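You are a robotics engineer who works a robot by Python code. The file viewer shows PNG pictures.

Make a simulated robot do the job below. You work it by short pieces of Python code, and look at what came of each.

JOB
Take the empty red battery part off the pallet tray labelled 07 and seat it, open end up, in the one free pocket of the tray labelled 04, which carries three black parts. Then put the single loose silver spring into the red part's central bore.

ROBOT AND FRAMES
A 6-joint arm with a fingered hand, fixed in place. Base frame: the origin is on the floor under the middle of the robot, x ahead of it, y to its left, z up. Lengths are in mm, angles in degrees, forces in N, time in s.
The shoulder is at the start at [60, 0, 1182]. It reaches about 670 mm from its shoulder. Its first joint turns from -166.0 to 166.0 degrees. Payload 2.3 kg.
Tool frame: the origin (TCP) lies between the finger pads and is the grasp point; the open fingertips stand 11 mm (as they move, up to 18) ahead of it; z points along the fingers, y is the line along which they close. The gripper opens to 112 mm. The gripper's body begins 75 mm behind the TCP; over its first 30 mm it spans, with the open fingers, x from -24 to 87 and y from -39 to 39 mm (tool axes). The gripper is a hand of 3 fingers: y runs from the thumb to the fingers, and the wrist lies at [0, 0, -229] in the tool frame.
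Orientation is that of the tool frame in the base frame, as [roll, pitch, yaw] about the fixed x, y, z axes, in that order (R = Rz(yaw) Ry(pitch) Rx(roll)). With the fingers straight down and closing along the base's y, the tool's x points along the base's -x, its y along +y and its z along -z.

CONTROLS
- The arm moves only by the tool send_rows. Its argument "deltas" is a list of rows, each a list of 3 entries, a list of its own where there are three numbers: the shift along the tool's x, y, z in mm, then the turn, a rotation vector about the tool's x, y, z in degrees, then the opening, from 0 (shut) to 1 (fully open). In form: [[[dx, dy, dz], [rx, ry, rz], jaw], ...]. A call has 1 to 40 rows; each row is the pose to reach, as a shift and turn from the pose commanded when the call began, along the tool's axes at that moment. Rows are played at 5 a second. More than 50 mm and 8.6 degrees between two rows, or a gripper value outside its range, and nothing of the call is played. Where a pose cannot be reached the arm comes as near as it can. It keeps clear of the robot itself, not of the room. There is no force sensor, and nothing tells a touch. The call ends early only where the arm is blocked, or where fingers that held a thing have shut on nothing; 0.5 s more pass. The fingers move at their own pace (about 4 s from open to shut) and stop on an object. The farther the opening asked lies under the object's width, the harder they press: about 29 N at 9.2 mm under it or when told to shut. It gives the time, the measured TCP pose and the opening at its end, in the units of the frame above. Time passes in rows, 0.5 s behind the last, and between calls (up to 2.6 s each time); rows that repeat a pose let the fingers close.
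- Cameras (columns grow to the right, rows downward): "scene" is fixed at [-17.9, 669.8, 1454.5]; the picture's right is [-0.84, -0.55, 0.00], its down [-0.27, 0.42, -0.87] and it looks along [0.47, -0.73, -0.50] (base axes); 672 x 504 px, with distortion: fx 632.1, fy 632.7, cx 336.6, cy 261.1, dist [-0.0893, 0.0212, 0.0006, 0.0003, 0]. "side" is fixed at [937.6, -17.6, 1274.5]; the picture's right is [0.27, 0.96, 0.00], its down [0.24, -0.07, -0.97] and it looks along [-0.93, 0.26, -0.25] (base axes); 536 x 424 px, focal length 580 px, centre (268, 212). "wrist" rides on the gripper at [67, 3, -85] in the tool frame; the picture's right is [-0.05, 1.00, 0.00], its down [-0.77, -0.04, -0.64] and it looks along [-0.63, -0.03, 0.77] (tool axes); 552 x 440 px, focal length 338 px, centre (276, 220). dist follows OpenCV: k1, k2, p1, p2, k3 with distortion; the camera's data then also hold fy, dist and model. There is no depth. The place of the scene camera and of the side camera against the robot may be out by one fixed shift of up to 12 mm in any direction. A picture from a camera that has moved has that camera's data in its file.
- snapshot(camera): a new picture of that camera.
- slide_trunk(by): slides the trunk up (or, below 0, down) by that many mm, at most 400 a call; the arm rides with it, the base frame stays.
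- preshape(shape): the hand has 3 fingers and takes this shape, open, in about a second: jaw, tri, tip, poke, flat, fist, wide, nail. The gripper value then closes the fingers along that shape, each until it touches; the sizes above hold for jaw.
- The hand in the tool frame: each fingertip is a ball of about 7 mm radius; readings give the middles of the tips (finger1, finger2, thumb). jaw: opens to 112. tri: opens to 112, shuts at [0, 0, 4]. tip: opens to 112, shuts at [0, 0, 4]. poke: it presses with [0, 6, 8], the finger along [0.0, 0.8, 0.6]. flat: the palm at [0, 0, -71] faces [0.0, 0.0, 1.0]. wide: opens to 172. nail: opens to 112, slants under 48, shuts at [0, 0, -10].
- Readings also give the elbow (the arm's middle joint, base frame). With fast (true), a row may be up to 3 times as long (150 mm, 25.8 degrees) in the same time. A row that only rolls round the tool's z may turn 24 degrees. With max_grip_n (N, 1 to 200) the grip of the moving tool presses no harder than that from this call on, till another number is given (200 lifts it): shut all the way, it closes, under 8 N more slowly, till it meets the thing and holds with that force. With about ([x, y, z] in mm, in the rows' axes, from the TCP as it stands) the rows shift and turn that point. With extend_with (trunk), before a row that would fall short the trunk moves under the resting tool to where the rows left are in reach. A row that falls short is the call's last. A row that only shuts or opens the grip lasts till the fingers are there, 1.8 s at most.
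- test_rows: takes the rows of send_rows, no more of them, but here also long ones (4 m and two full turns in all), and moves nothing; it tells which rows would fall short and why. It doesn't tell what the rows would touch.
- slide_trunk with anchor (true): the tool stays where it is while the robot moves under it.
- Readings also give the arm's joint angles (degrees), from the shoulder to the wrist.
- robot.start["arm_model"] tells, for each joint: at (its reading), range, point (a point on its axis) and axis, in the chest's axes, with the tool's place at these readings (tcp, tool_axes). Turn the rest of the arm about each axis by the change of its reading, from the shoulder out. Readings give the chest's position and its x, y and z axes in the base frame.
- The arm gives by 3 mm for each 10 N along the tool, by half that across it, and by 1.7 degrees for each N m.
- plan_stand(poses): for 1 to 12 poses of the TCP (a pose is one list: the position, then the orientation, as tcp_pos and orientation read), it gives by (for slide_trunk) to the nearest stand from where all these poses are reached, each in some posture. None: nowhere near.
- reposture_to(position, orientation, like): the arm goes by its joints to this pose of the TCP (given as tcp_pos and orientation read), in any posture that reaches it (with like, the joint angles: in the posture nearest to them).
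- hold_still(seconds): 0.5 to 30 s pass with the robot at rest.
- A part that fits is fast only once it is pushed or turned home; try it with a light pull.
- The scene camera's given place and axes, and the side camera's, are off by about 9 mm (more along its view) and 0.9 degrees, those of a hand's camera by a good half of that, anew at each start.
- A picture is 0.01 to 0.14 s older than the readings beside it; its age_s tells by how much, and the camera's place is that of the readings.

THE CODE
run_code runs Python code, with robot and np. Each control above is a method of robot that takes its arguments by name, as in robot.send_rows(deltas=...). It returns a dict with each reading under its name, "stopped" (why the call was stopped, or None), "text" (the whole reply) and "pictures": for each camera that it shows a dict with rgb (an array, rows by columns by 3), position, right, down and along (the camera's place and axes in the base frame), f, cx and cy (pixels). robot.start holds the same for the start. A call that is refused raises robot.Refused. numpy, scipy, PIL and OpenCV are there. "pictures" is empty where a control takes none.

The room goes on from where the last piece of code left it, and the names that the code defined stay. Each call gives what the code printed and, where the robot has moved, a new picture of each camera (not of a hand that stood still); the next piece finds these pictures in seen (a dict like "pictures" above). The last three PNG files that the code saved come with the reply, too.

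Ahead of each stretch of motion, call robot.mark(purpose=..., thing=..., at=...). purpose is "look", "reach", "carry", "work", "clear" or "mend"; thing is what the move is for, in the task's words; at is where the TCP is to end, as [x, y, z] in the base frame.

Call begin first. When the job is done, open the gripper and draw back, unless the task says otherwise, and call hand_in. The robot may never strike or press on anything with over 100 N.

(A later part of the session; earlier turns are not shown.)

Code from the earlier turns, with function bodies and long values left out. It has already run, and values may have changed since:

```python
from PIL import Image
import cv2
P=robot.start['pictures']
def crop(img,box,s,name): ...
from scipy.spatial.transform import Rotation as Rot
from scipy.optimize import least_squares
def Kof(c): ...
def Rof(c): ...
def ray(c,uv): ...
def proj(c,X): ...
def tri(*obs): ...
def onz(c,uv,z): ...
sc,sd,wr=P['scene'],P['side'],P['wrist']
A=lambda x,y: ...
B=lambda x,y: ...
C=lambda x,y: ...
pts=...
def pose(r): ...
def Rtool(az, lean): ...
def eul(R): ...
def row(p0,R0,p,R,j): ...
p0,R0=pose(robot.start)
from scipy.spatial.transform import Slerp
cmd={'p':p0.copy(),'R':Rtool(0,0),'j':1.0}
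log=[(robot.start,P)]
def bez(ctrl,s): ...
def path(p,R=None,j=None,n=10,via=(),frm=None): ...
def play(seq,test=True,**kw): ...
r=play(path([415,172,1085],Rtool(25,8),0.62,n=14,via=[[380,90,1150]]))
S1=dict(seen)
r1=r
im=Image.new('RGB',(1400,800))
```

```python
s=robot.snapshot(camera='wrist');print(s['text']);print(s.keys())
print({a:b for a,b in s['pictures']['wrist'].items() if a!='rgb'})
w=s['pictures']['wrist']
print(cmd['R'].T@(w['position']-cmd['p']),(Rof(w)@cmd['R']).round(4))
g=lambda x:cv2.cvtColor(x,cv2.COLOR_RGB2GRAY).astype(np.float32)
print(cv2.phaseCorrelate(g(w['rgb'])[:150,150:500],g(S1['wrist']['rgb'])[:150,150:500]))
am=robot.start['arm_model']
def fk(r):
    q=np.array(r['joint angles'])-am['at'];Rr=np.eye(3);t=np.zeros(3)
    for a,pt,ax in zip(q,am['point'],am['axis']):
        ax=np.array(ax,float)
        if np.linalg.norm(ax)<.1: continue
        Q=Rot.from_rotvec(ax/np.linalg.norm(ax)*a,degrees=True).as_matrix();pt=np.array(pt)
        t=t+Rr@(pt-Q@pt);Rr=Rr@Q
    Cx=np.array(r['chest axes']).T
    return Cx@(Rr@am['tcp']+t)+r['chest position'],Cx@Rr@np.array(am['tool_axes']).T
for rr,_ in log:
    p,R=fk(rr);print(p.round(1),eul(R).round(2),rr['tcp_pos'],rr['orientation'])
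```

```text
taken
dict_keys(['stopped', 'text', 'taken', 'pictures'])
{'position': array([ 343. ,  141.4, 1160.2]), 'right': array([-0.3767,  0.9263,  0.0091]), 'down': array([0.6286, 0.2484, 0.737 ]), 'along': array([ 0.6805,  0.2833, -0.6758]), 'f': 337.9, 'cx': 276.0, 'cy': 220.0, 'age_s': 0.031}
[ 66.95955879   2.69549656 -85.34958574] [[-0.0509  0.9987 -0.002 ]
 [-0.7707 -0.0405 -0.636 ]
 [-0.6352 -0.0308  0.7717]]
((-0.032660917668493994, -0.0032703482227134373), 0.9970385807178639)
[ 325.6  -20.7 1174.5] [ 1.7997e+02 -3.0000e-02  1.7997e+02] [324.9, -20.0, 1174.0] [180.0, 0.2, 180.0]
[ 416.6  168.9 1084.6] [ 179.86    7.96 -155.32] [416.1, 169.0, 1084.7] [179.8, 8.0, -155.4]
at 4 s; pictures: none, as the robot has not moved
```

```python
def U(x0,y0,s): return lambda x,y:(x0+x/s-.5,y0+y/s-.5)
cams={'sc':sc,'sd':sd,'w0':wr,'w1':S1['wrist']}
tool={'w0':(np.array([325,-20,1174.]),Rtool(0,0)),'w1':(cmd['p'].copy(),cmd['R'].copy())}
Wn_p=np.array([66.7,2.7,-85.4]); Wn_R=Rof(dict(right=[-0.048,0.9988,-0.0005],down=[-0.7708,-0.037,-0.636],along=[-0.635,-0.0305,0.772]))
obs=[]  # (cam, point name, uv, sigma)
for k in ['hole07','hole04','redtop','freep','p07a','p07b','p07s','blk1','blk2','blk3','s1','s2','s3','s4','s5','s6','led']:
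    sg=0.25 if k[0] in 'hs' else 0.5
    obs+= [('sc',k,pts[k][0],sg),('sd',k,pts[k][1],sg)]
a=U(180,0,5);b=U(372,0,6)
obs+=[('w0','hole07',C(788,402),.3),('w1','hole07',a(864,434),.3),('w1','s2',a(266,576),.4),('w1','s1',a(345,713),.4),('w1','s4',b(729,70),.4),('w1','s3',b(717,323),.4)]
circ=[]  # (cam, centre name, radius name, list uv, sigma)
circ+=[('w1','redtop','rr',[a(*q) for q in [(381,890),(692,893),(540,1014),(535,779),(430,979),(650,977)]],.5)]
circ+=[('w1','p07s','rp',[a(*q) for q in [(285,120),(503,330),(320,527),(102,315),(440,187),(455,465)]],.5)]
circ+=[('w1','p07a','rp',[b(*q) for q in [(595,396),(750,530),(420,818),(269,680),(650,730),(390,478)]],.5)]
circ+=[('w0','p07s','rp',[C(*q) for q in [(465,374),(543,430),(303,515),(360,577),(360,418)]],.6)]
tipobs=[] # (cam, pose key, tip in tool frame, uv, sigma)
t0=np.array(robot.start['fingertips']);t1=np.array(r1['fingertips'])
a=U(350,60,6);b=U(10,60,6)
tipobs+=[('sc','w0',t0[0],a(245,663),1),('sc','w0',t0[1],a(160,646),1),('sc','w0',t0[2],a(476,471),1),('sd','w0',t0[1],b(893,663),1),('sd','w0',t0[2],b(130,688),1)]
a=U(225,195,8);b=U(247-70,190,8)
tipobs+=[('sc','w1',t1[0],a(303,660),1),('sc','w1',t1[1],a(170,637),1),('sd','w1',t1[0],b(1167,535),1),('sd','w1',t1[1],b(1275,552),1),('sd','w1',t1[2],b(730,682),1)]
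tipobs+=[('w0','w0',t0[0],(482,173),4),('w0','w0',t0[2],(70,215),4),('w0','w0',t0[1],(461,222),4),('w1','w1',t1[0],(410,175),4),('w1','w1',t1[1],(398,225),4),('w1','w1',t1[2],(137,213),4)]
free0={'redtop':[478,200,988],'blk1':[308,269,987],'blk2':[232,345,985],'blk3':[280,394,985],'led':[240,262,992]}
scal0=dict(x7=416,y7=212,t7=135,x4=294,y4=333,t4=135,z=968,a=54.5,b=34.5,c=71,d=10.7,hs=.6,rr=20,rp=22)
def model(v):
    M={}
    def T(n,u,w,dz=0):
        t=np.radians(v['t'+n]);return np.array([v['x'+n]+u*np.cos(t)+w*np.sin(t),v['y'+n]+u*np.sin(t)-w*np.cos(t),v['z']+dz])
    a,b,c,d,h=v['a'],v['b'],v['c'],v['d'],v['hs']
    M.update(hole07=T('7',0,0),hole04=T('4',0,0),p07a=T('7',a,b),p07b=T('7',a,-b),p07s=T('7',-a,-b),p07r=T('7',-a,b),freep=T('4',-a,b),p04b=T('4',-a,-b),
      s1=T('7',-c,d,h),s2=T('7',-c,-d,h),s3=T('7',c,d,h),s4=T('7',c,-d,h),s5=T('4',-c,d,h),s6=T('4',-c,-d,h))
    for k in free0: M[k]=v[k]
    return M
def mkcam(c,pos,Rm):
    d={k:x for k,x in c.items()};d.update(position=pos,right=Rm[0],down=Rm[1],along=Rm[2]);return d
rv=lambda x:Rot.from_rotvec(x,degrees=True).as_matrix()
def toolpose(k,v):
    c=cams[k];Rm=Rof(c).T@Wn_R;pm=c['position']-Rm@Wn_p   # pose as read with the picture
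    pc,Rc=tool[k]
    R=Rot.from_matrix([Rm,Rc]).mean([.6,.4]).as_matrix();p=.6*pm+.4*pc
    e=v.get('e'+k,np.zeros(6))
    return p+e[:3],rv(e[3:])@R
def getcams(v):
    o={}
    for k,c in cams.items():
        if k[0]=='w':
            p,R=toolpose(k,v);o[k]=mkcam(c,p+R@(Wn_p+v['mount'][:3]),(R@rv(v['mount'][3:])@Wn_R.T).T)
        else: o[k]=mkcam(c,c['position']+v['e'+k][:3],Rof(c)@rv(v['e'+k][3:]).T)
    return o
def solve(verbose=True):
    v0={**{k:np.array([x],float) for k,x in scal0.items()},**{k:np.array(x,float) for k,x in free0.items()},'mount':np.zeros(6),**{'e'+k:np.zeros(6) for k in cams}}
    keys=list(v0);ix=np.cumsum([0]+[len(v0[k]) for k in keys])
    un=lambda x:{k:(x[ix[i]] if ix[i+1]-ix[i]==1 else x[ix[i]:ix[i+1]]) for i,k in enumerate(keys)}
    def res(x,show=False):
        v=un(x);M=model(v);cs=getcams(v);o=[]
        for c,k,uv,sg in obs:
            e=proj(cs[c],M[k])[0]-uv;o+=list(e/sg)
            if show and np.abs(e/sg).max()>2: print('obs',c,k,e.round(2))
        for c,k,rn,uvs,sg in circ:
            dist=np.linalg.norm(M[k]-cs[c]['position'])
            e=np.array([np.linalg.norm(onz(cs[c],uv,M[k][2])-M[k])-v[rn] for uv in uvs])*cs[c]['f']/dist;o+=list(e/sg)
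            if show and np.abs(e/sg).max()>2: print('circ',c,k,e.round(2))
        for c,k,t,uv,sg in tipobs:
            p,R=toolpose(k,v);e=proj(cs[c],p+R@t)[0]-uv;o+=list(e/sg)
            if show: print('tip',c,k,t,e.round(1))
        o+=list(v['mount']/[4,4,4,.5,.5,.5]);o.append((v['hs']-.6)/.5)
        for k in cams: o+=list(v['e'+k]/([.5,.5,.5,.15,.15,.15] if k[0]=='w' else [9,9,9,.8,.8,.8]))
        return np.array(o)
    s=least_squares(res,np.concatenate([v0[k] for k in keys]),loss='soft_l1',f_scale=2,diff_step=None,x_scale=1.0)
    v=un(s.x);sdv=un(np.sqrt(np.diag(np.linalg.pinv(s.jac.T@s.jac))))
    if verbose:
        res(s.x,True);print('cost',s.cost,len(s.fun)-len(s.x))
        for k in keys: print(k,np.round(v[k],2),'+-',np.round(sdv[k],2))
    return v,model(v),getcams(v)
V,M,CS=solve()
print({k:M[k].round(1) for k in ['p07r','freep','p07s']})
```

```text
obs sd freep [ 0.01 -1.16]
circ w1 p07a [ 0.38 -0.51  0.68  0.86  1.14  0.47]
tip sc w0 [10.  62.1  5. ] [ 0.5 -0.1]
tip sc w0 [-10.   62.2   5.1] [ 0.3 -0.7]
tip sc w0 [ -0.1 -62.2   4.5] [-0.   0.1]
tip sd w0 [-10.   62.2   5.1] [ 0.2 -0. ]
tip sd w0 [ -0.1 -62.2   4.5] [0.3 0.1]
tip sc w1 [10.7 40.8  5.2] [0.4 0.3]
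tip sc w1 [-10.1  41.7   4.7] [-0.7 -0.3]
tip sd w1 [10.7 40.8  5.2] [-0.4  0.2]
tip sd w1 [-10.1  41.7   4.7] [ 0.9 -0.5]
tip sd w1 [ -0.1 -42.3   4.3] [ 0.7 -0.3]
tip w0 w0 [10.  62.1  5. ] [-2.  -1.1]
tip w0 w0 [ -0.1 -62.2   4.5] [ 5.1 -0.9]
tip w0 w0 [-10.   62.2   5.1] [-1.7  1.9]
tip w1 w1 [10.7 40.8  5.2] [-3.4 -2.8]
tip w1 w1 [-10.1  41.7   4.7] [-1.   1.9]
tip w1 w1 [ -0.1 -42.3   4.3] [-0.6 -0.6]
cost 36.98024033557786 107
x7 411.35 +- 0.81
y7 219.71 +- 0.8
t7 135.35 +- 0.23
x4 290.26 +- 1.12
y4 339.67 +- 1.21
t4 135.29 +- 0.3
z 970.25 +- 0.85
a 53.69 +- 0.27
b 34.24 +- 0.19
c 71.09 +- 0.3
d 10.73 +- 0.08
hs 0.47 +- 0.16
rr 19.87 +- 0.19
rp 21.83 +- 0.14
redtop [474.24 206.34 989.64] +- [0.94 0.84 0.91]
blk1 [304.23 277.24 989.77] +- [1.1  1.13 0.93]
blk2 [227.94 352.96 989.  ] +- [1.34 1.44 1.03]
blk3 [276.23 401.54 989.35] +- [1.42 1.49 1.05]
led [235.27 270.64 995.65] +- [1.16 1.24 0.96]
mount [-2.04  1.99  5.55 -0.03 -0.2  -0.36] +- [0.77 0.74 0.72 0.21 0.26 0.22]
esc [-2.74 -2.08 14.91  1.19  0.45  0.23] +- [3.17 3.22 3.33 0.23 0.21 0.23]
esd [ 0.8  13.26 -2.69 -0.05  0.56  0.4 ] +- [2.38 2.54 2.1  0.16 0.2  0.23]
ew0 [-0.01  0.31  0.21  0.26 -0.    0.09] +- [0.48 0.51 0.48 0.17 0.14 0.14]
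ew1 [ 0.02 -0.34 -0.24 -0.23 -0.1  -0.11] +- [0.47 0.51 0.48 0.17 0.15 0.15]
{'p07r': array([473.6, 206.3, 970.3]), 'freep': array([352.5, 326.2, 970.3]), 'p07s': array([425.5, 157.6, 970.3])}
at 4 s; pictures: none, as the robot has not moved
```

```python
Rg=Rtool(25,8)
pg=np.array([474.1,206.3,982.3])-Rg@[0,0.8,4.5]
print(pg)
robot.mark(purpose='reach',thing='red battery part',at=pg.round(1).tolist())
seq=path(pg,Rg,0.52,n=12,via=[[465,201,1062],pg+[0,0,45]])
r2=play(seq)
```

```text
[473.87049312 205.31027685 986.75620631]
time: 6.8
tcp_pos: [475.4, 202.0, 986.6]
orientation: [179.9, 8.1, -154.9]
gripper_width: 58.3
shape: jaw
fingertips: [[10.0, 35.6, 3.7], [-10.2, 36.3, 3.8], [0.0, -36.9, 2.5]]
joint angles: [-25.7, 64.1, 0.0, 45.1, -20.4, 73.7, -110.0]
elbow: [259.3, 96.5, 1254.9]
joints allow a turn about the tool's z of: [280.0, -60.0]
trunk travel left (down, up): [-537.0, 53.0]
chest position: [-0.1, 1.8, 1181.4]
chest axes: [[1.0, 0.0, 0.0001], [0.0, 1.0, -0.0018], [-0.0001, 0.0018, 1.0]]
stopped None cmd [473.9 205.3 986.8] [-180.    8. -155.]
at 7 s; pictures: scene, wrist, side
```

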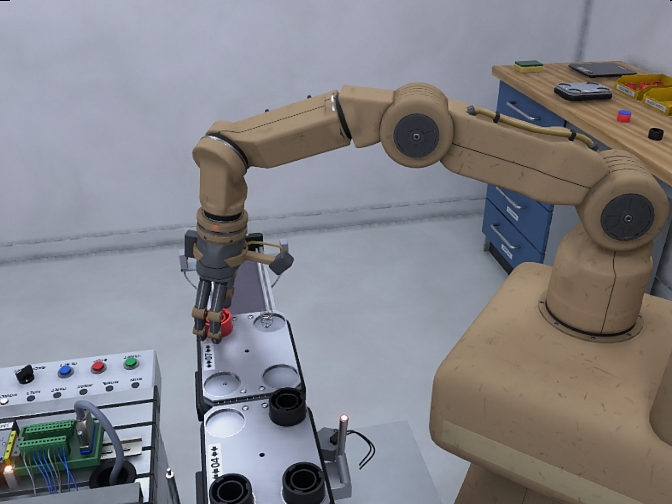

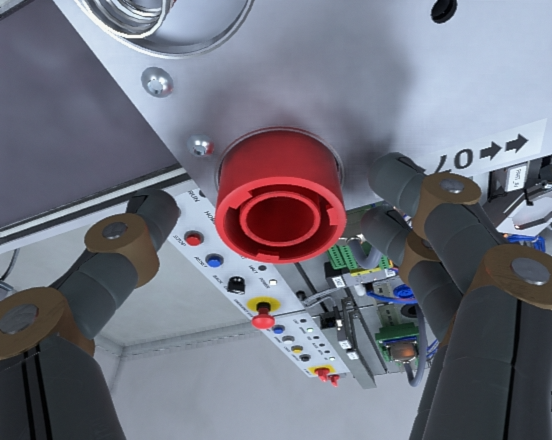

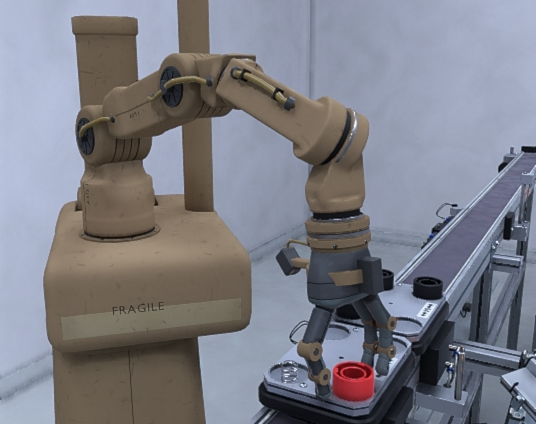

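```python
S2=dict(seen);log.append((r2,S2));w=S2['wrist']
print(cmd['R'].T@(w['position']-cmd['p']),(Rof(w)@cmd['R']).round(4))
p,R=pose(r2);print(R.T@(w['position']-p),(Rof(w)@R).round(4)); print(fk(r2)[0])
cams['w2']=w;tool['w2']=(cmd['p'].copy(),cmd['R'].copy())
CS=getcams(V)
def ring(cn,r,n=72,ax=np.eye(3)):
    t=np.linspace(0,2*np.pi,n,endpoint=False);return np.array(cn)+r*(np.outer(np.cos(t),ax[:,0])+np.outer(np.sin(t),ax[:,1]))
def over(img,c,box,s,sets,name=None):
    im=np.array(Image.fromarray(img).crop(box).resize(((box[2]-box[0])*s,(box[3]-box[1])*s),Image.BICUBIC))
    cols=[(0,255,0),(255,255,0),(0,255,255),(255,0,255)]
    for i,X in enumerate(sets):
        for u in proj(c,X):
            q=(u+.5-box[:2])*s
            if np.abs(q).max()<5000: cv2.circle(im,(int(round(q[0])),int(round(q[1]))),1 if len(np.atleast_2d(X))>20 else 3,cols[i%4],-1)
    if name: Image.fromarray(im).save(name)
    return im
p,R=toolpose('w2',V);t2=np.array(r2['fingertips'])
sets=[ring(M['redtop'],20),ring(M['p07r'],V['rp']),ring(M['p07s'],V['rp']),[M[k] for k in ['s1','s2','hole07']],t2@R.T+p]
over(w['rgb'],CS['w2'],(60,0,480,280),3,sets,'a.png')
over(S2['side']['rgb'],CS['sd'],(290,320,410,410),9,sets,'b.png')
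over(S2['scene']['rgb'],CS['sc'],(180,290,250,350),12,sets,'c.png');
```

```text
[ 66.67498713  -0.76366198 -85.25283312] [[-0.0447  0.999  -0.0017]
 [-0.7703 -0.0356 -0.6366]
 [-0.6361 -0.0272  0.7712]]
[ 66.48633099   3.16804191 -85.51579563] [[-4.650e-02  9.989e-01  3.000e-04]
 [-7.714e-01 -3.570e-02 -6.354e-01]
 [-6.347e-01 -2.980e-02  7.722e-01]]
[475.62589721 200.80562582 986.63230006]
at 7 s; pictures: a.png, b.png, c.png
```

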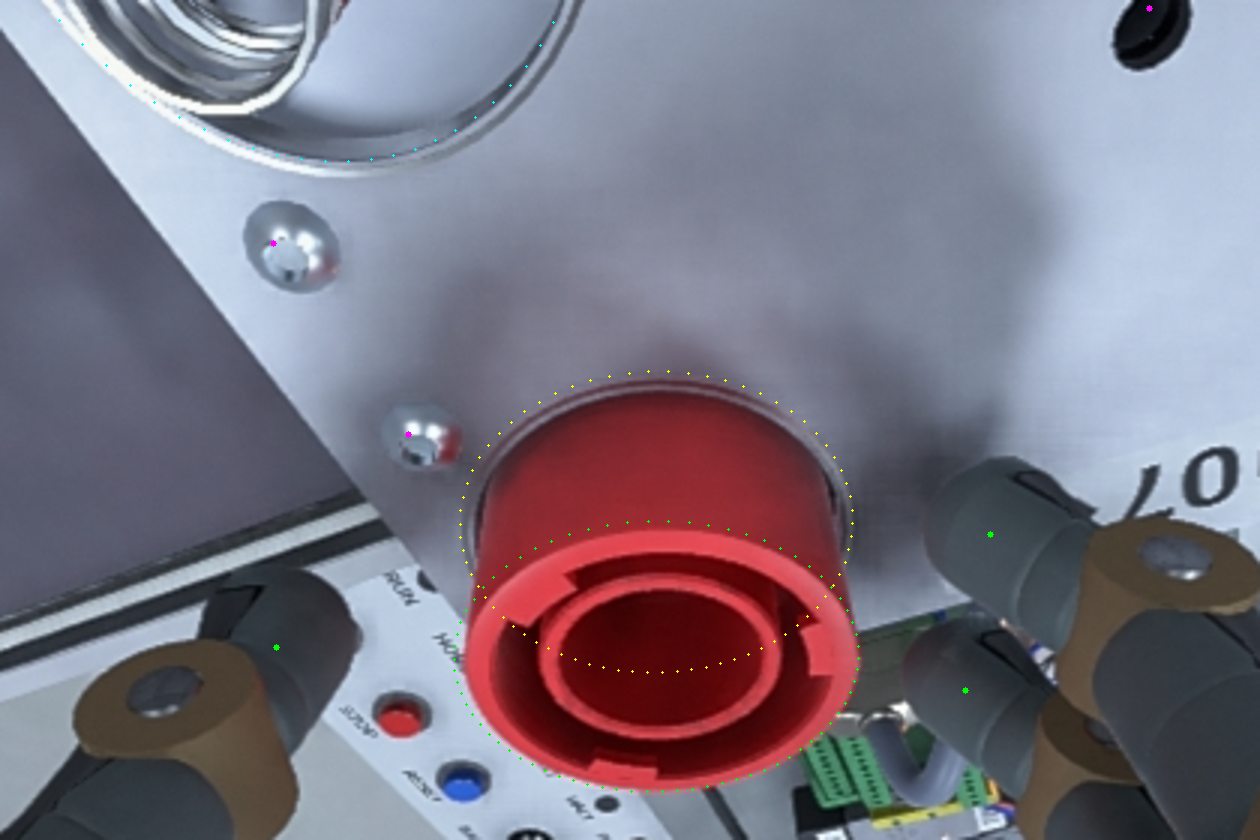

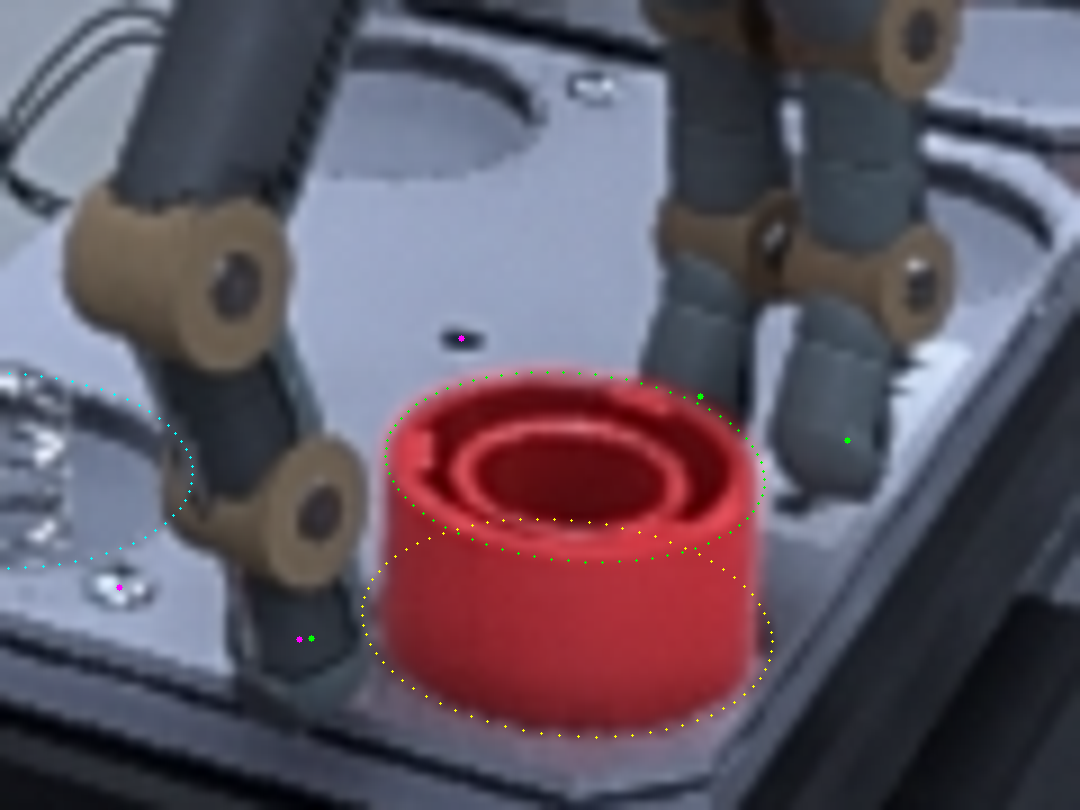

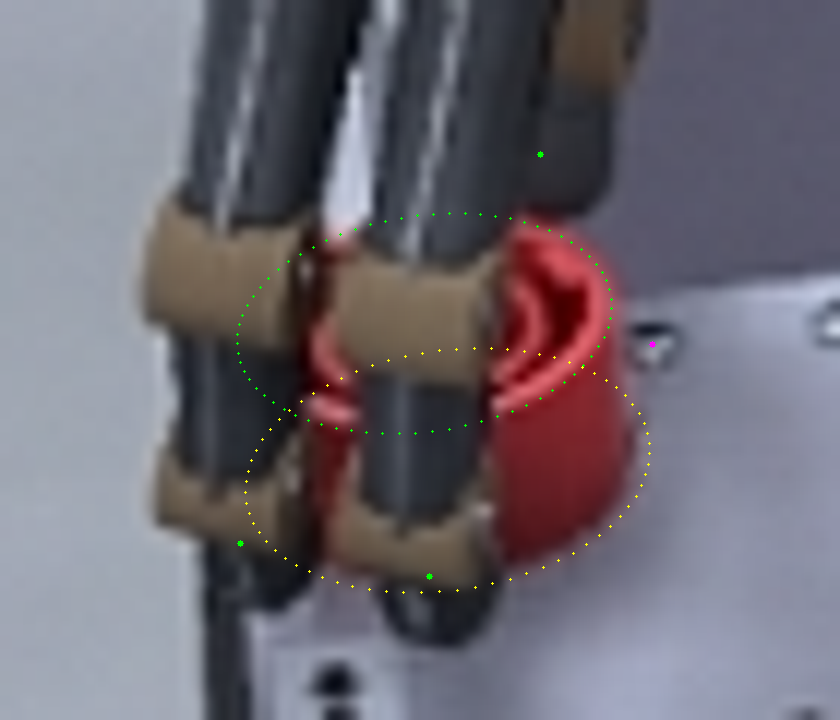

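```python
reads={'w0':robot.start,'w1':r1,'w2':r2}
_tp={}
def toolpose(k,v):
    if k not in _tp:
        c=cams[k];Rm=Rof(c).T@Wn_R;pm=c['position']-Rm@Wn_p
        pc,Rc=pose(reads[k]);pf,Rf=fk(reads[k])
        _tp[k]=(.45*pm+.4*pc+.15*pf,Rot.from_matrix([Rm,Rc,Rf]).mean([.45,.4,.15]).as_matrix())
    p,R=_tp[k];e=v.get('e'+k,np.zeros(6))
    return p+R@(e[:3]*[.8,1.8,.8]),rv(e[3:])@R
a=U(60,0,3)
obs+=[('w2','s2',a(291,246),.8),('w2','s1',a(422,437),.8),('w2','hole07',a(1152,27),.8)]
circ+=[('w2','redtop','rr',[a(*q) for q in [(465,660),(859,655),(660,530),(660,792),(520,748),(805,750),(530,566),(795,563)]],.7)]
circ+=[('w2','p07r','rp',[a(*q) for q in [(660,378),(467,530),(853,525),(530,420),(790,418)]],.7)]
circ+=[('w2','p07s','rp',[a(*q) for q in [(345,178),(585,3),(42,3),(500,123),(170,125)]],.7)]
b=U(290,320,9);c=U(180,290,12)
tipobs+=[('sd','w2',t2[1],b(830,442),1),('sd','w2',t2[2],b(298,650),1),('sc','w2',t2[0],c(438,590),1),('w2','w2',t2[0],a(997,530),4),('w2','w2',t2[1],a(968,680),4),('w2','w2',t2[2],a(282,640),4)]
V,M,CS=solve()
p,R=toolpose('w2',V);print('tcp',p,eul(R),'red axis at tip height in tool',R.T@(M['redtop']-[0,0,7]-p))
print({k:M[k].round(1) for k in ['p07r','freep','p07s']})
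```

```text
obs sd freep [-0.04 -1.14]
obs w2 s2 [-0.8   2.15]
circ w1 p07a [ 0.08 -1.06  0.88  1.09  0.93  0.47]
circ w2 redtop [ 0.32 -0.4   0.14  0.36 -1.74  0.01  0.02 -0.19]
circ w2 p07s [ 0.04  0.81  0.61 -0.29  1.6 ]
tip sc w0 [10.  62.1  5. ] [ 0.6 -0. ]
tip sc w0 [-10.   62.2   5.1] [ 0.3 -0.6]
tip sc w0 [ -0.1 -62.2   4.5] [-0.1  0.1]
tip sd w0 [-10.   62.2   5.1] [ 0.4 -0. ]
tip sd w0 [ -0.1 -62.2   4.5] [0.5 0. ]
tip sc w1 [10.7 40.8  5.2] [0.4 0.5]
tip sc w1 [-10.1  41.7   4.7] [-0.6 -0. ]
tip sd w1 [10.7 40.8  5.2] [-0.6  0.4]
tip sd w1 [-10.1  41.7   4.7] [ 0.7 -0.3]
tip sd w1 [ -0.1 -42.3   4.3] [0.5 0.1]
tip w0 w0 [10.  62.1  5. ] [-3.1 -2. ]
tip w0 w0 [ -0.1 -62.2   4.5] [ 7.7 -2.6]
tip w0 w0 [-10.   62.2   5.1] [-2.5  0.5]
tip w1 w1 [10.7 40.8  5.2] [-3.8 -3.8]
tip w1 w1 [-10.1  41.7   4.7] [-1.4  0.4]
tip w1 w1 [ -0.1 -42.3   4.3] [ 1.4 -2.2]
tip sd w2 [-10.2  36.3   3.8] [ 0.6 -0.5]
tip sd w2 [  0.  -36.9   2.5] [ 0.2 -1.4]
tip sc w2 [10.  35.6  3.7] [ 0.3 -1.3]
tip w2 w2 [10.  35.6  3.7] [-2.6  0.4]
tip w2 w2 [-10.2  36.3   3.8] [-1.3  1.8]
tip w2 w2 [  0.  -36.9   2.5] [-0.1  0.7]
cost 55.91805897231325 143
x7 412.61 +- 0.58
y7 218.8 +- 0.68
t7 135.18 +- 0.2
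x4 291.75 +- 0.96
y4 339.24 +- 0.99
t4 135.12 +- 0.28
z 970.61 +- 0.56
a 54.06 +- 0.22
b 34.23 +- 0.15
c 71.14 +- 0.25
d 10.74 +- 0.07
hs 0.32 +- 0.15
rr 19.88 +- 0.13
rp 21.98 +- 0.1
redtop [475.76 205.28 989.84] +- [0.64 0.71 0.6 ]
blk1 [305.51 276.8  989.99] +- [0.99 0.99 0.74]
blk2 [229.41 352.8  989.28] +- [1.22 1.22 0.86]
blk3 [277.86 401.1  989.65] +- [1.29 1.24 0.84]
led [236.51 270.53 995.85] +- [1.06 1.1  0.81]
mount [-1.44  2.07  4.78  0.11 -0.44 -0.32] +- [0.52 0.57 0.54 0.17 0.18 0.19]
esc [-1.23 -2.35 13.66  1.21  0.28  0.07] +- [2.98 2.71 3.11 0.21 0.19 0.21]
esd [ 8.700e-01  1.059e+01 -3.460e+00 -1.000e-02  6.100e-01  1.900e-01] +- [1.86 2.26 1.98 0.14 0.18 0.21]
ew0 [ 0.01  0.08 -0.15  0.2  -0.    0.07] +- [0.48 0.43 0.48 0.15 0.14 0.13]
ew1 [-0.32  0.11  0.58 -0.18 -0.07 -0.05] +- [0.42 0.33 0.46 0.15 0.14 0.12]
ew2 [ 0.36 -0.22 -0.36  0.01 -0.03 -0.04] +- [0.46 0.38 0.48 0.14 0.14 0.12]
tcp [475.27318561 201.55787524 986.89295464] [ 179.91235284    8.12760804 -154.90053832] red axis at tip height in tool [-1.42259399  3.15395898  4.30556558]
{'p07r': array([475.1, 205. , 970.6]), 'freep': array([354.2, 325.3, 970.6]), 'p07s': array([426.8, 156.4, 970.6])}
at 7 s; pictures: none, as the robot has not moved
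```

```python
pg2=cmd['p']+Rg@[-1.2,2.0,0]+[0,0,-1.0]
robot.mark(purpose='reach',thing='red battery part',at=pg2.round(1).tolist())
seq=[(pg2,Rg,0.47),(pg2,Rg,0.42),(pg2,Rg,0.37),(pg2,Rg,0.2)]
r3=play(seq,max_grip_n=12)
```

```text
time: 8.8
tcp_pos: [475.5, 205.0, 987.6]
orientation: [179.9, 8.1, -154.9]
gripper_width: 33.6
shape: jaw
fingertips: [[10.2, 24.3, 3.8], [-9.9, 23.6, 4.0], [0.2, -23.3, 2.7]]
joint angles: [-26.0, 64.8, 0.0, 43.7, -20.8, 74.6, -110.0]
elbow: [257.6, 95.0, 1249.8]
joints allow a turn about the tool's z of: [280.0, -60.0]
trunk travel left (down, up): [-537.0, 53.0]
chest position: [-0.1, 1.8, 1181.4]
chest axes: [[1.0, 0.0, 0.0001], [0.0, 1.0, -0.0018], [-0.0001, 0.0018, 1.0]]
stopped None cmd [474.1 207.6 985.9] [-180.    8. -155.]
at 9 s; pictures: scene, wrist, side
```

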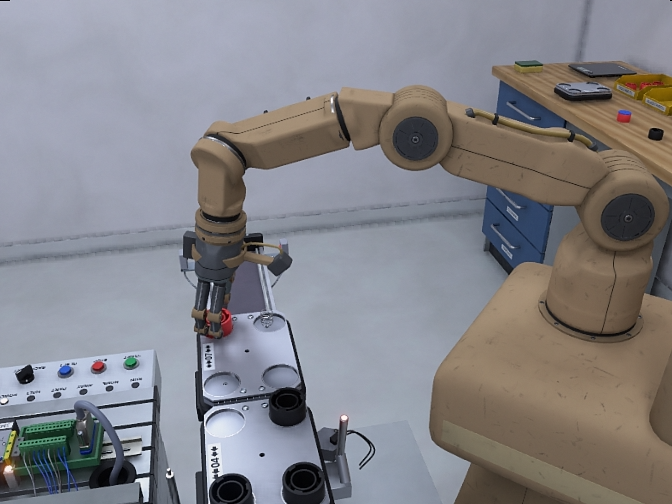

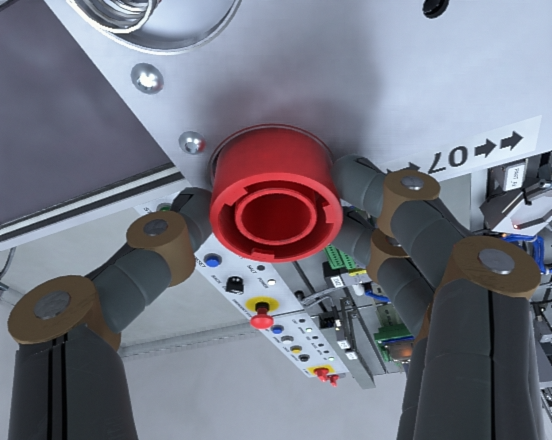

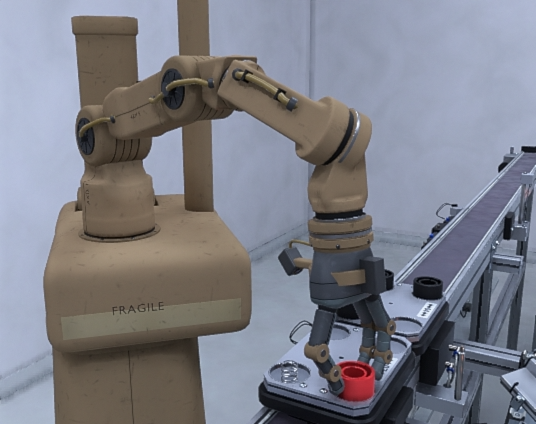

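```python
S3=dict(seen);log.append((r3,S3));w=S3['wrist']
cams['w3']=w;reads['w3']=r3;CS=getcams(V)
p,R=toolpose('w3',V);t3=np.array(r3['fingertips']);print(p,eul(R))
sets=[ring(M['redtop'],20),ring(M['p07r'],V['rp']),ring(M['p07s'],V['rp']),[M[k] for k in ['s1','s2','hole07']],t3@R.T+p]
over(w['rgb'],CS['w3'],(60,0,480,280),3,sets,'a.png')
over(S3['side']['rgb'],CS['sd'],(290,320,410,410),9,sets,'b.png')
over(S3['scene']['rgb'],CS['sc'],(180,290,250,350),12,sets,'c.png');
```

```text
[474.88647458 204.80645245 987.10221709] [ 179.88170803    8.08131821 -154.84224626]
at 9 s; pictures: a.png, b.png, c.png
```

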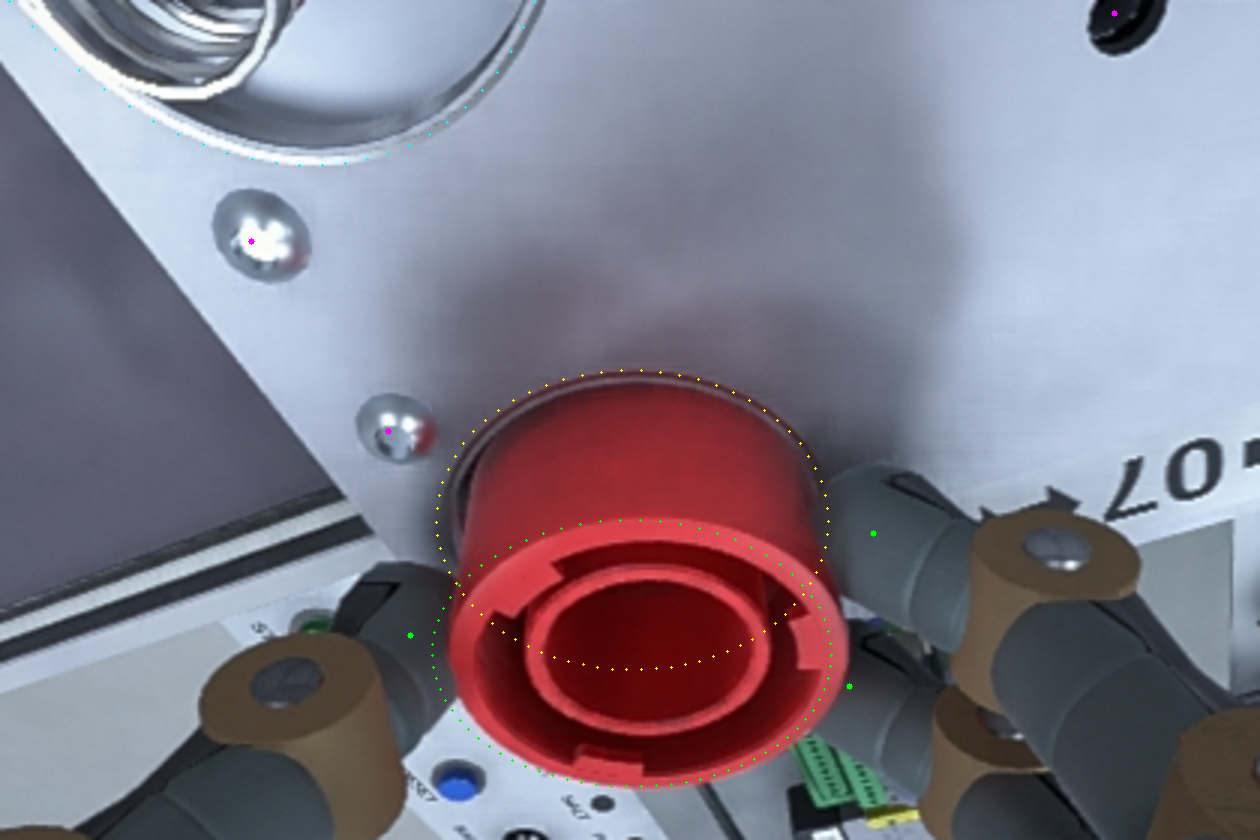

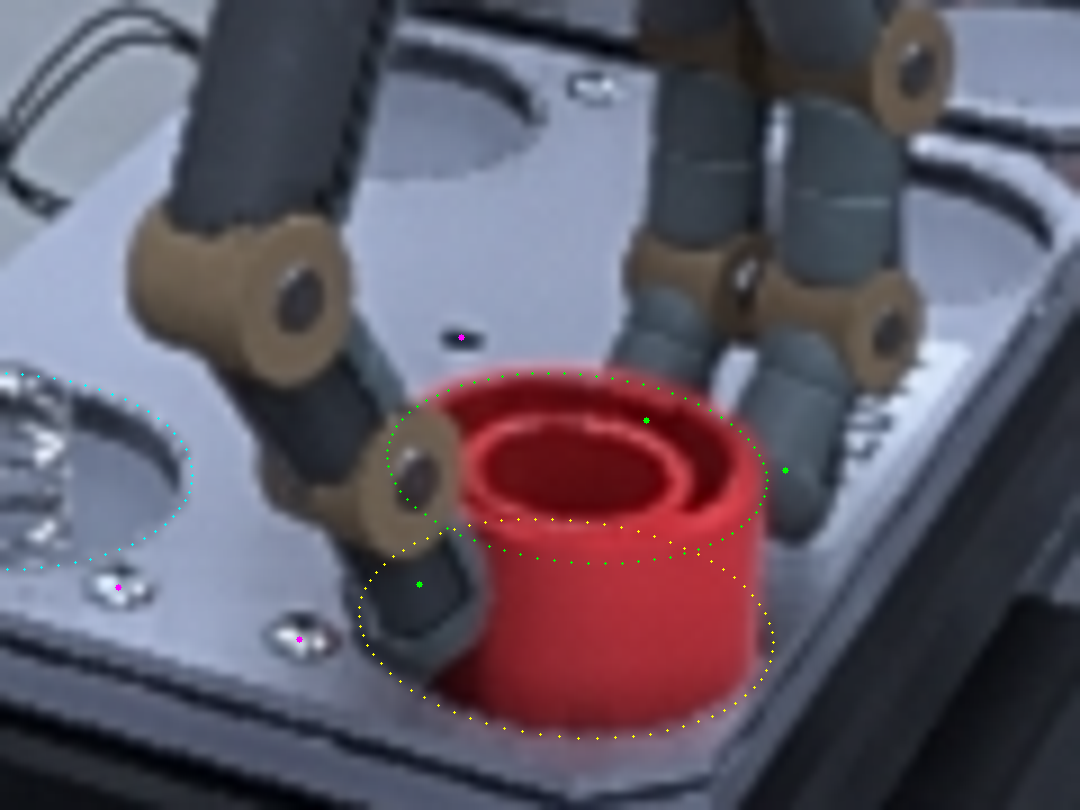

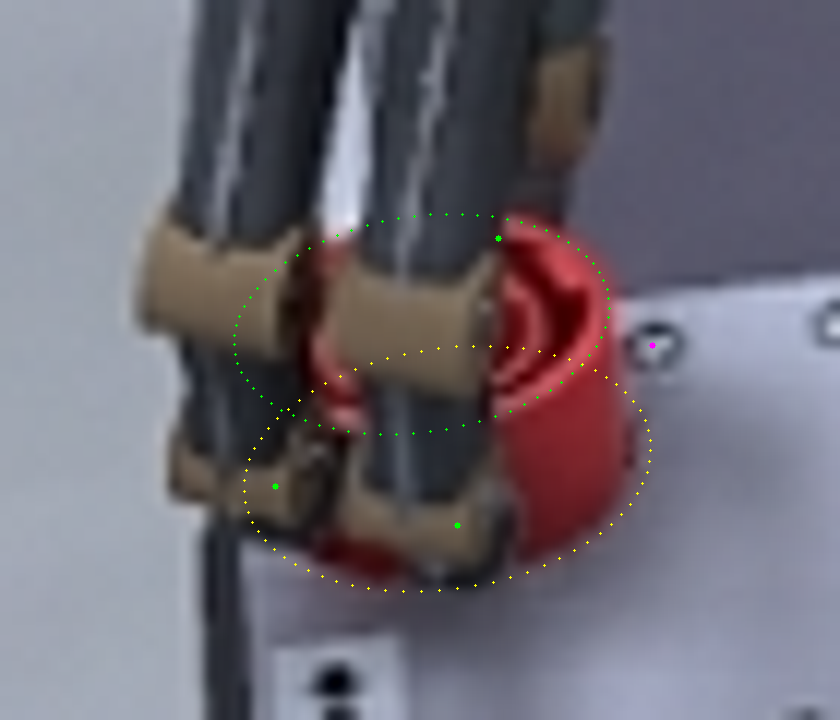

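```python
Rp=Rtool(47,8)
Q=rv([0,0,22])
pp=M['freep']+Q@(cmd['p']-M['p07r'])
print(pp)
robot.mark(purpose='carry',thing='red battery part',at=pp.round(1).tolist())
c0=cmd['p'].copy()
seq=[(c0+[0,0,h],Rg,0.2) for h in (2,7,14)]
f={'p':seq[-1][0],'R':Rg,'j':0.2}
sl=Slerp([0,1],Rot.from_matrix([Rg,Rp]))
ctrl=[f['p'],c0+[0,0,50],pp+[12,-12,48],pp+[0,0,20]]
n=13
for i in range(1,n+1):
    t=i/n;s=t+t*t-t**3   # starts moving, ends at rest
    seq.append((bez(ctrl,s),sl(min(1,s*s*(3-2*s))).as_matrix(),0.2))
print(np.array([q[0] for q in seq]).round(1))
r4=play(seq)
```

```text
[352.30247213 327.436862   985.92321403]
[[ 474.1  207.6  987.9]
 [ 474.1  207.6  992.9]
 [ 474.1  207.6  999.9]
 [ 472.   209.7 1008.1]
 [ 465.2  216.3 1015.3]
 [ 453.9  227.4 1021.1]
 [ 439.   242.1 1025. ]
 [ 421.9  258.9 1026.8]
 [ 404.4  276.1 1026.6]
 [ 388.3  291.9 1024.7]
 [ 374.8  305.2 1021.4]
 [ 364.7  315.1 1017.3]
 [ 358.1  321.7 1013.1]
 [ 354.4  325.3 1009.4]
 [ 352.7  327.  1006.9]
 [ 352.3  327.4 1005.9]]
time: 12.4
tcp_pos: [353.7, 324.9, 1007.4]
orientation: [-179.9, 8.2, -133.3]
gripper_width: 33.6
shape: jaw
fingertips: [[10.2, 24.3, 3.8], [-10.4, 23.1, 4.3], [0.2, -23.3, 2.7]]
joint angles: [-47.8, 52.7, 0.0, 62.5, -18.3, 66.3, -106.9]
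elbow: [194.6, 146.3, 1296.6]
joints allow a turn about the tool's z of: [280.0, -60.0]
trunk travel left (down, up): [-537.0, 53.0]
chest position: [-1.2, 2.9, 1183.0]
chest axes: [[1.0, 0.0, 0.0004], [0.0, 1.0, -0.0021], [-0.0004, 0.0021, 1.0]]
stopped None cmd [ 352.3  327.4 1005.9] [-180.    8. -133.]
at 12 s; pictures: scene, wrist, side
```

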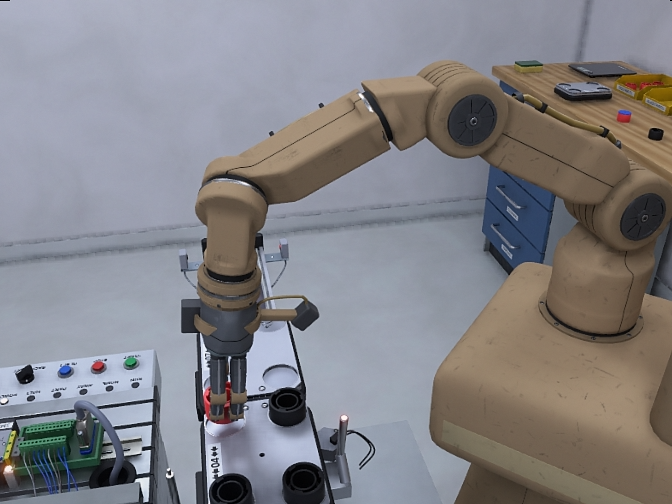

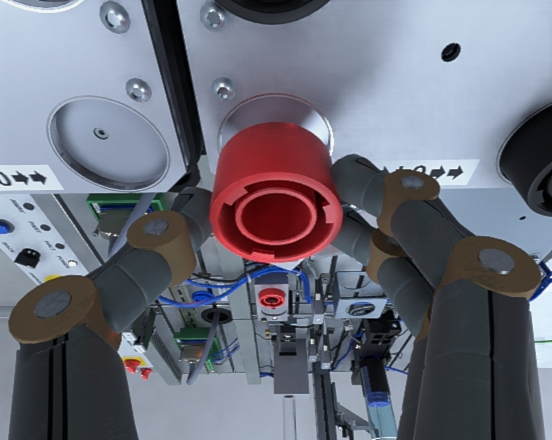

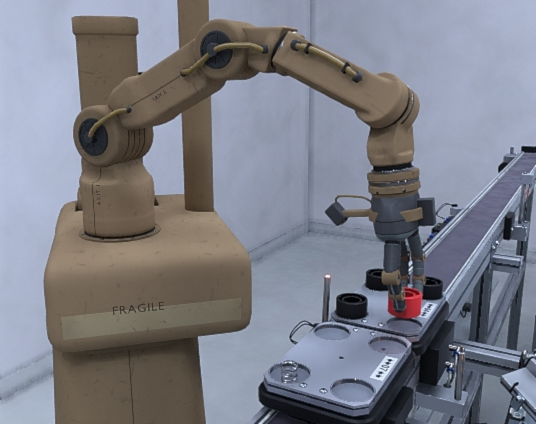

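```python
S4=dict(seen);log.append((r4,S4));w=S4['wrist']
cams['w4']=w;reads['w4']=r4;CS=getcams(V)
p,R=toolpose('w4',V);t4=np.array(r4['fingertips']);print(p,eul(R))
sets=[ring(M['p07a'],V['rp']),ring(M['freep'],V['rp']),[M[k] for k in ['s3','s4','s5','s6','hole04']],t4@R.T+p]
over(w['rgb'],CS['w4'],(180,0,480,280),4,[],'a.png')
over(w['rgb'],CS['w4'],(30,0,250,210),5,[],'b.png')
over(S4['side']['rgb'],CS['sd'],(365,270,445,345),12,sets,'c.png');
```

```text
[ 353.6633841   324.60894795 1007.17562492] [-179.90174867    8.19292258 -133.25376029]
at 12 s; pictures: a.png, b.png, c.png
```

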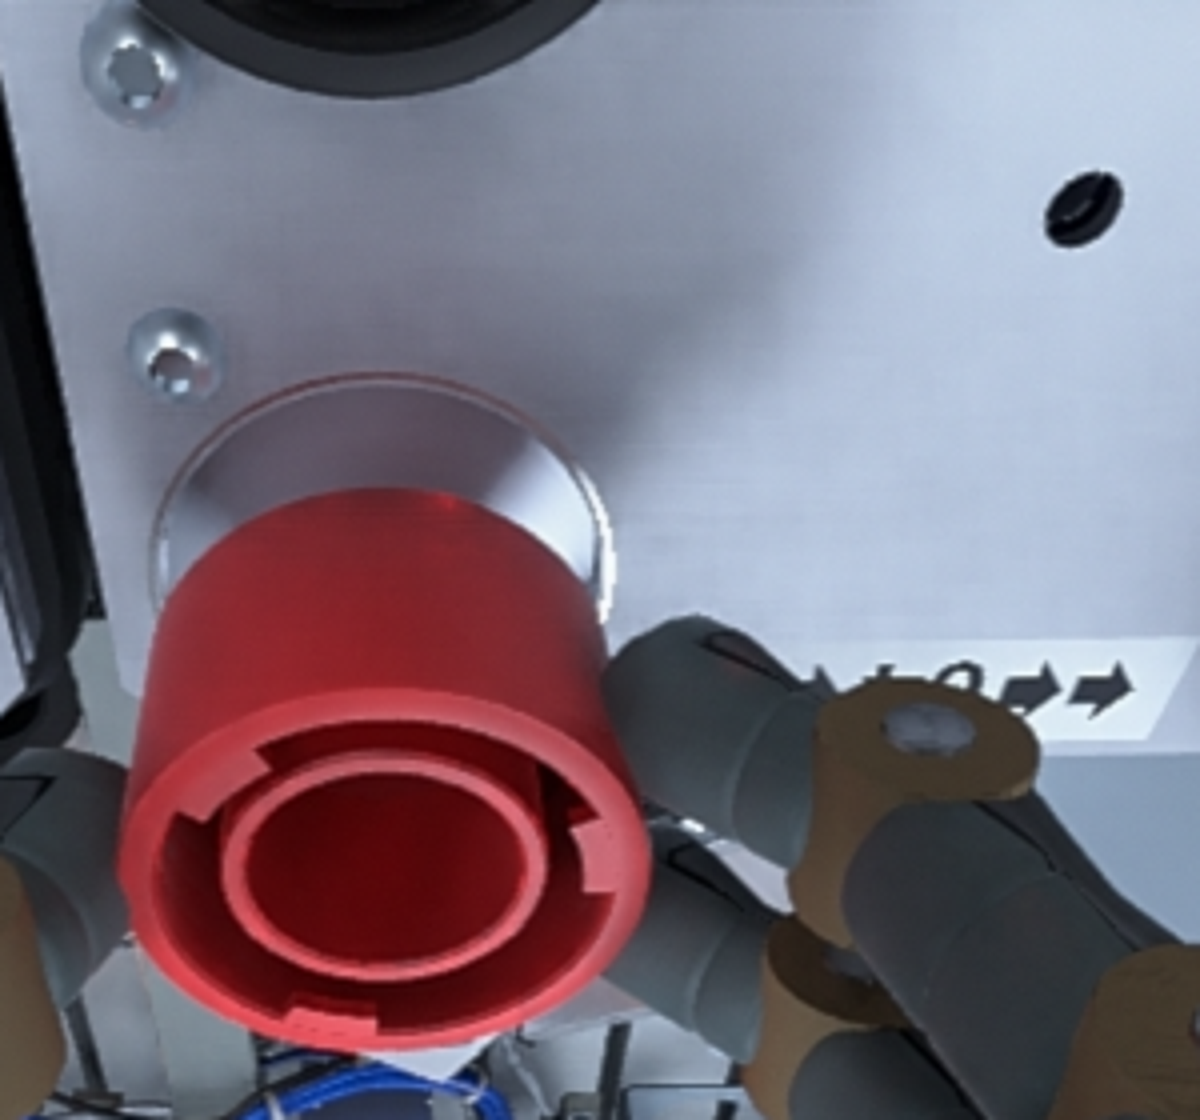

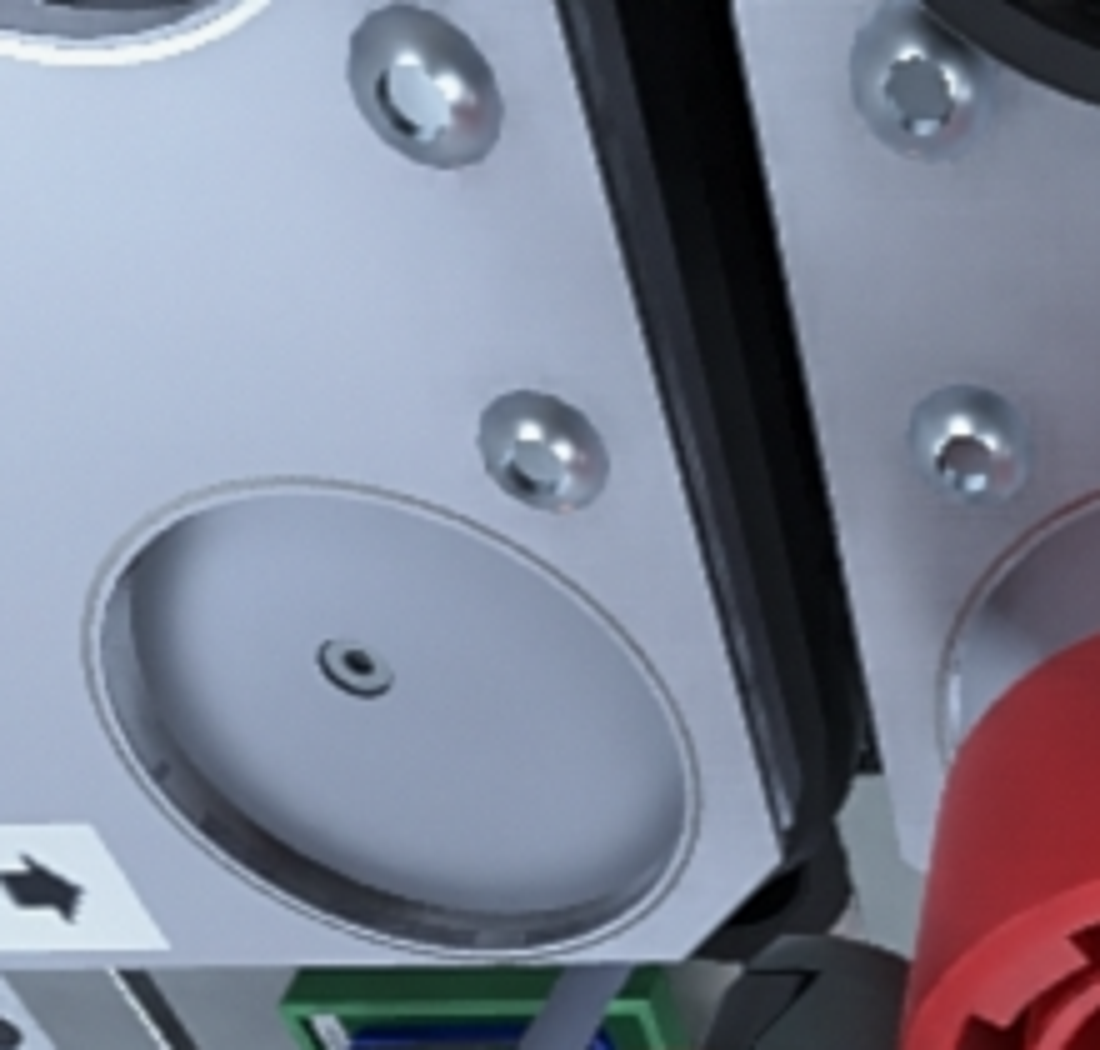

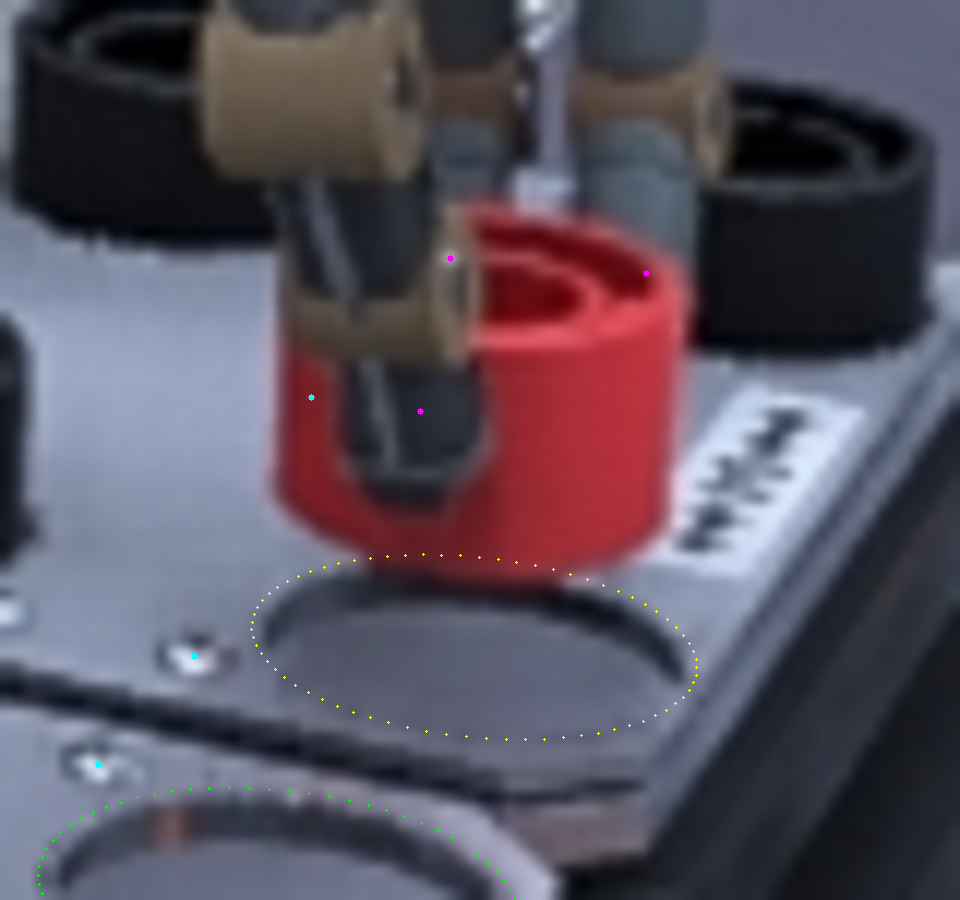

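```python
a=U(180,0,4);b=U(30,0,5)
obs+=[('w4','s4',b(425,86),.8),('w4','s3',b(543,451),.8),('w4','s6',b(920,79),.8),('w4','s5',b(970,445),.8),('w4','hole04',a(1083,209),.6)]
circ+=[('w4','freep','rp',[a(*q) for q in [(380,371),(150,555),(618,560),(230,417),(540,428)]],.6)]
circ+=[('w4','p07a','rp',[b(*q) for q in [(290,476),(82,640),(500,960),(702,790),(560,568),(200,848)]],.6)]
V,M,CS=solve(False)
print({k:np.round(V[k],2) for k in ['z','rr','rp','a','b','mount','ew4']},{k:M[k].round(1) for k in ['p07r','freep','p07s','redtop']})
def cdist(c,cn,ax,r,uvs):
    o=[]
    for uv in uvs:
        og,v=ray(c,uv);X=og+v*((cn-og)@ax)/(v@ax);o.append((np.linalg.norm(X-cn)-r)*c['f']/np.linalg.norm(cn-og))
    return o
top=[a(*q) for q in [(118,860),(653,862),(385,688),(385,1052),(200,1000),(580,990),(190,747),(580,745)]]
inner=[a(*q) for q in [(246,868),(527,868),(387,771),(387,966)]]
bot=[a(*q) for q in [(385,487),(250,521),(520,529),(180,585),(580,587)]]
cS=U(365,270,12)
def f(x):
    ax=rv([x[3],x[4],0])[:,2];cn=x[:3]
    o=cdist(CS['w4'],cn,ax,V['rr'],top)+cdist(CS['w4'],cn-ax*x[5],ax,V['rr'],bot)
    u=proj(CS['sd'],ring(cn,V['rr'],180,rv([x[3],x[4],0])));u2=proj(CS['sd'],ring(cn-ax*x[5],V['rr'],180,rv([x[3],x[4],0])))
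    o+=[2*(u[:,0].max()-cS(686,0)[0]),2*(u[:,1].min()-cS(0,202)[1]),2*(u2[:,1].max()-cS(0,592)[1]),2*(u2[:,0].min()-cS(272,0)[0]),2*(u2[:,0].max()-cS(672,0)[0])]
    return o+[(x[5]-23.5)/2]
s=least_squares(f,[354,325,1010,0,0,23.5]);print(s.x.round(2),s.fun.round(1))
x=s.x;ax=rv([x[3],x[4],0])[:,2];botc=x[:3]-ax*x[5];print('bottom',botc,'to pocket',M['freep']-botc)
print('bore r',[np.linalg.norm(onz(CS['w4'],uv,x[2]-1)[:2]-x[:2]).round(2) for uv in inner])
# pocket floor depth from p07a's far wall
for uv in [b(505,913),b(130,600),b(250,838)]:
    print([(d,round(float(np.linalg.norm(onz(CS['w4'],uv,V['z']-d)[:2]-M['p07a'][:2])),2)) for d in (3,4,5)])
```

```text
{'z': np.float64(970.61), 'rr': np.float64(19.85), 'rp': np.float64(22.03), 'a': np.float64(54.13), 'b': np.float64(34.32), 'mount': array([-1.74,  1.47,  4.56, -0.16, -0.25, -0.37]), 'ew4': array([-0.02, -0.43,  0.09,  0.01,  0.18,  0.16])} {'p07r': array([474.9, 205.5, 970.6]), 'freep': array([353.8, 326.2, 970.6]), 'p07s': array([426.4, 156.9, 970.6]), 'redtop': array([475.5, 205.7, 989.8])}
[ 3.53430e+02  3.25450e+02  1.01033e+03  4.40000e-01 -7.30000e-01
  2.44100e+01] [ 0.   0.8  0.   0.4 -0.8 -0.1 -0.   0.1  0.1 -0.1 -0.9 -0.3 -1.   0.7
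  0.6 -1.3  0.4  1.   0.5]
bottom [353.73740874 325.64132259 985.91509097] to pocket [  0.06214359   0.56362968 -15.30446194]
bore r [np.float64(10.52), np.float64(10.87), np.float64(11.87), np.float64(9.76)]
[(3, 19.31), (4, 20.18), (5, 21.07)]
[(3, 20.43), (4, 20.73), (5, 21.07)]
[(3, 21.03), (4, 22.07), (5, 23.11)]
at 12 s; pictures: none, as the robot has not moved
```

```python
pe=cmd['p']+[0.1,0.6,-20.8]
robot.mark(purpose='carry',thing='red battery part',at=pe.round(1).tolist())
r5=play(path(pe,n=6,via=[pe+[0,0,8]]))
S5=None
```

```text
time: 13.9
tcp_pos: [354.0, 326.3, 986.7]
orientation: [-179.9, 8.2, -133.3]
gripper_width: 33.6
shape: jaw
fingertips: [[10.2, 24.3, 3.8], [-10.4, 23.1, 4.3], [0.2, -23.3, 2.7]]
joint angles: [-47.8, 55.1, 0.0, 63.6, -17.0, 62.2, -105.6]
elbow: [199.6, 150.8, 1290.0]
joints allow a turn about the tool's z of: [270.0, -60.0]
trunk travel left (down, up): [-537.0, 53.0]
chest position: [-1.2, 3.0, 1183.0]
chest axes: [[1.0, 0.0, 0.0004], [0.0, 1.0, -0.0022], [-0.0004, 0.0022, 1.0]]
stopped None cmd [352.4 328.  985.1] [-180.    8. -133.]
at 14 s; pictures: scene, wrist, side
```

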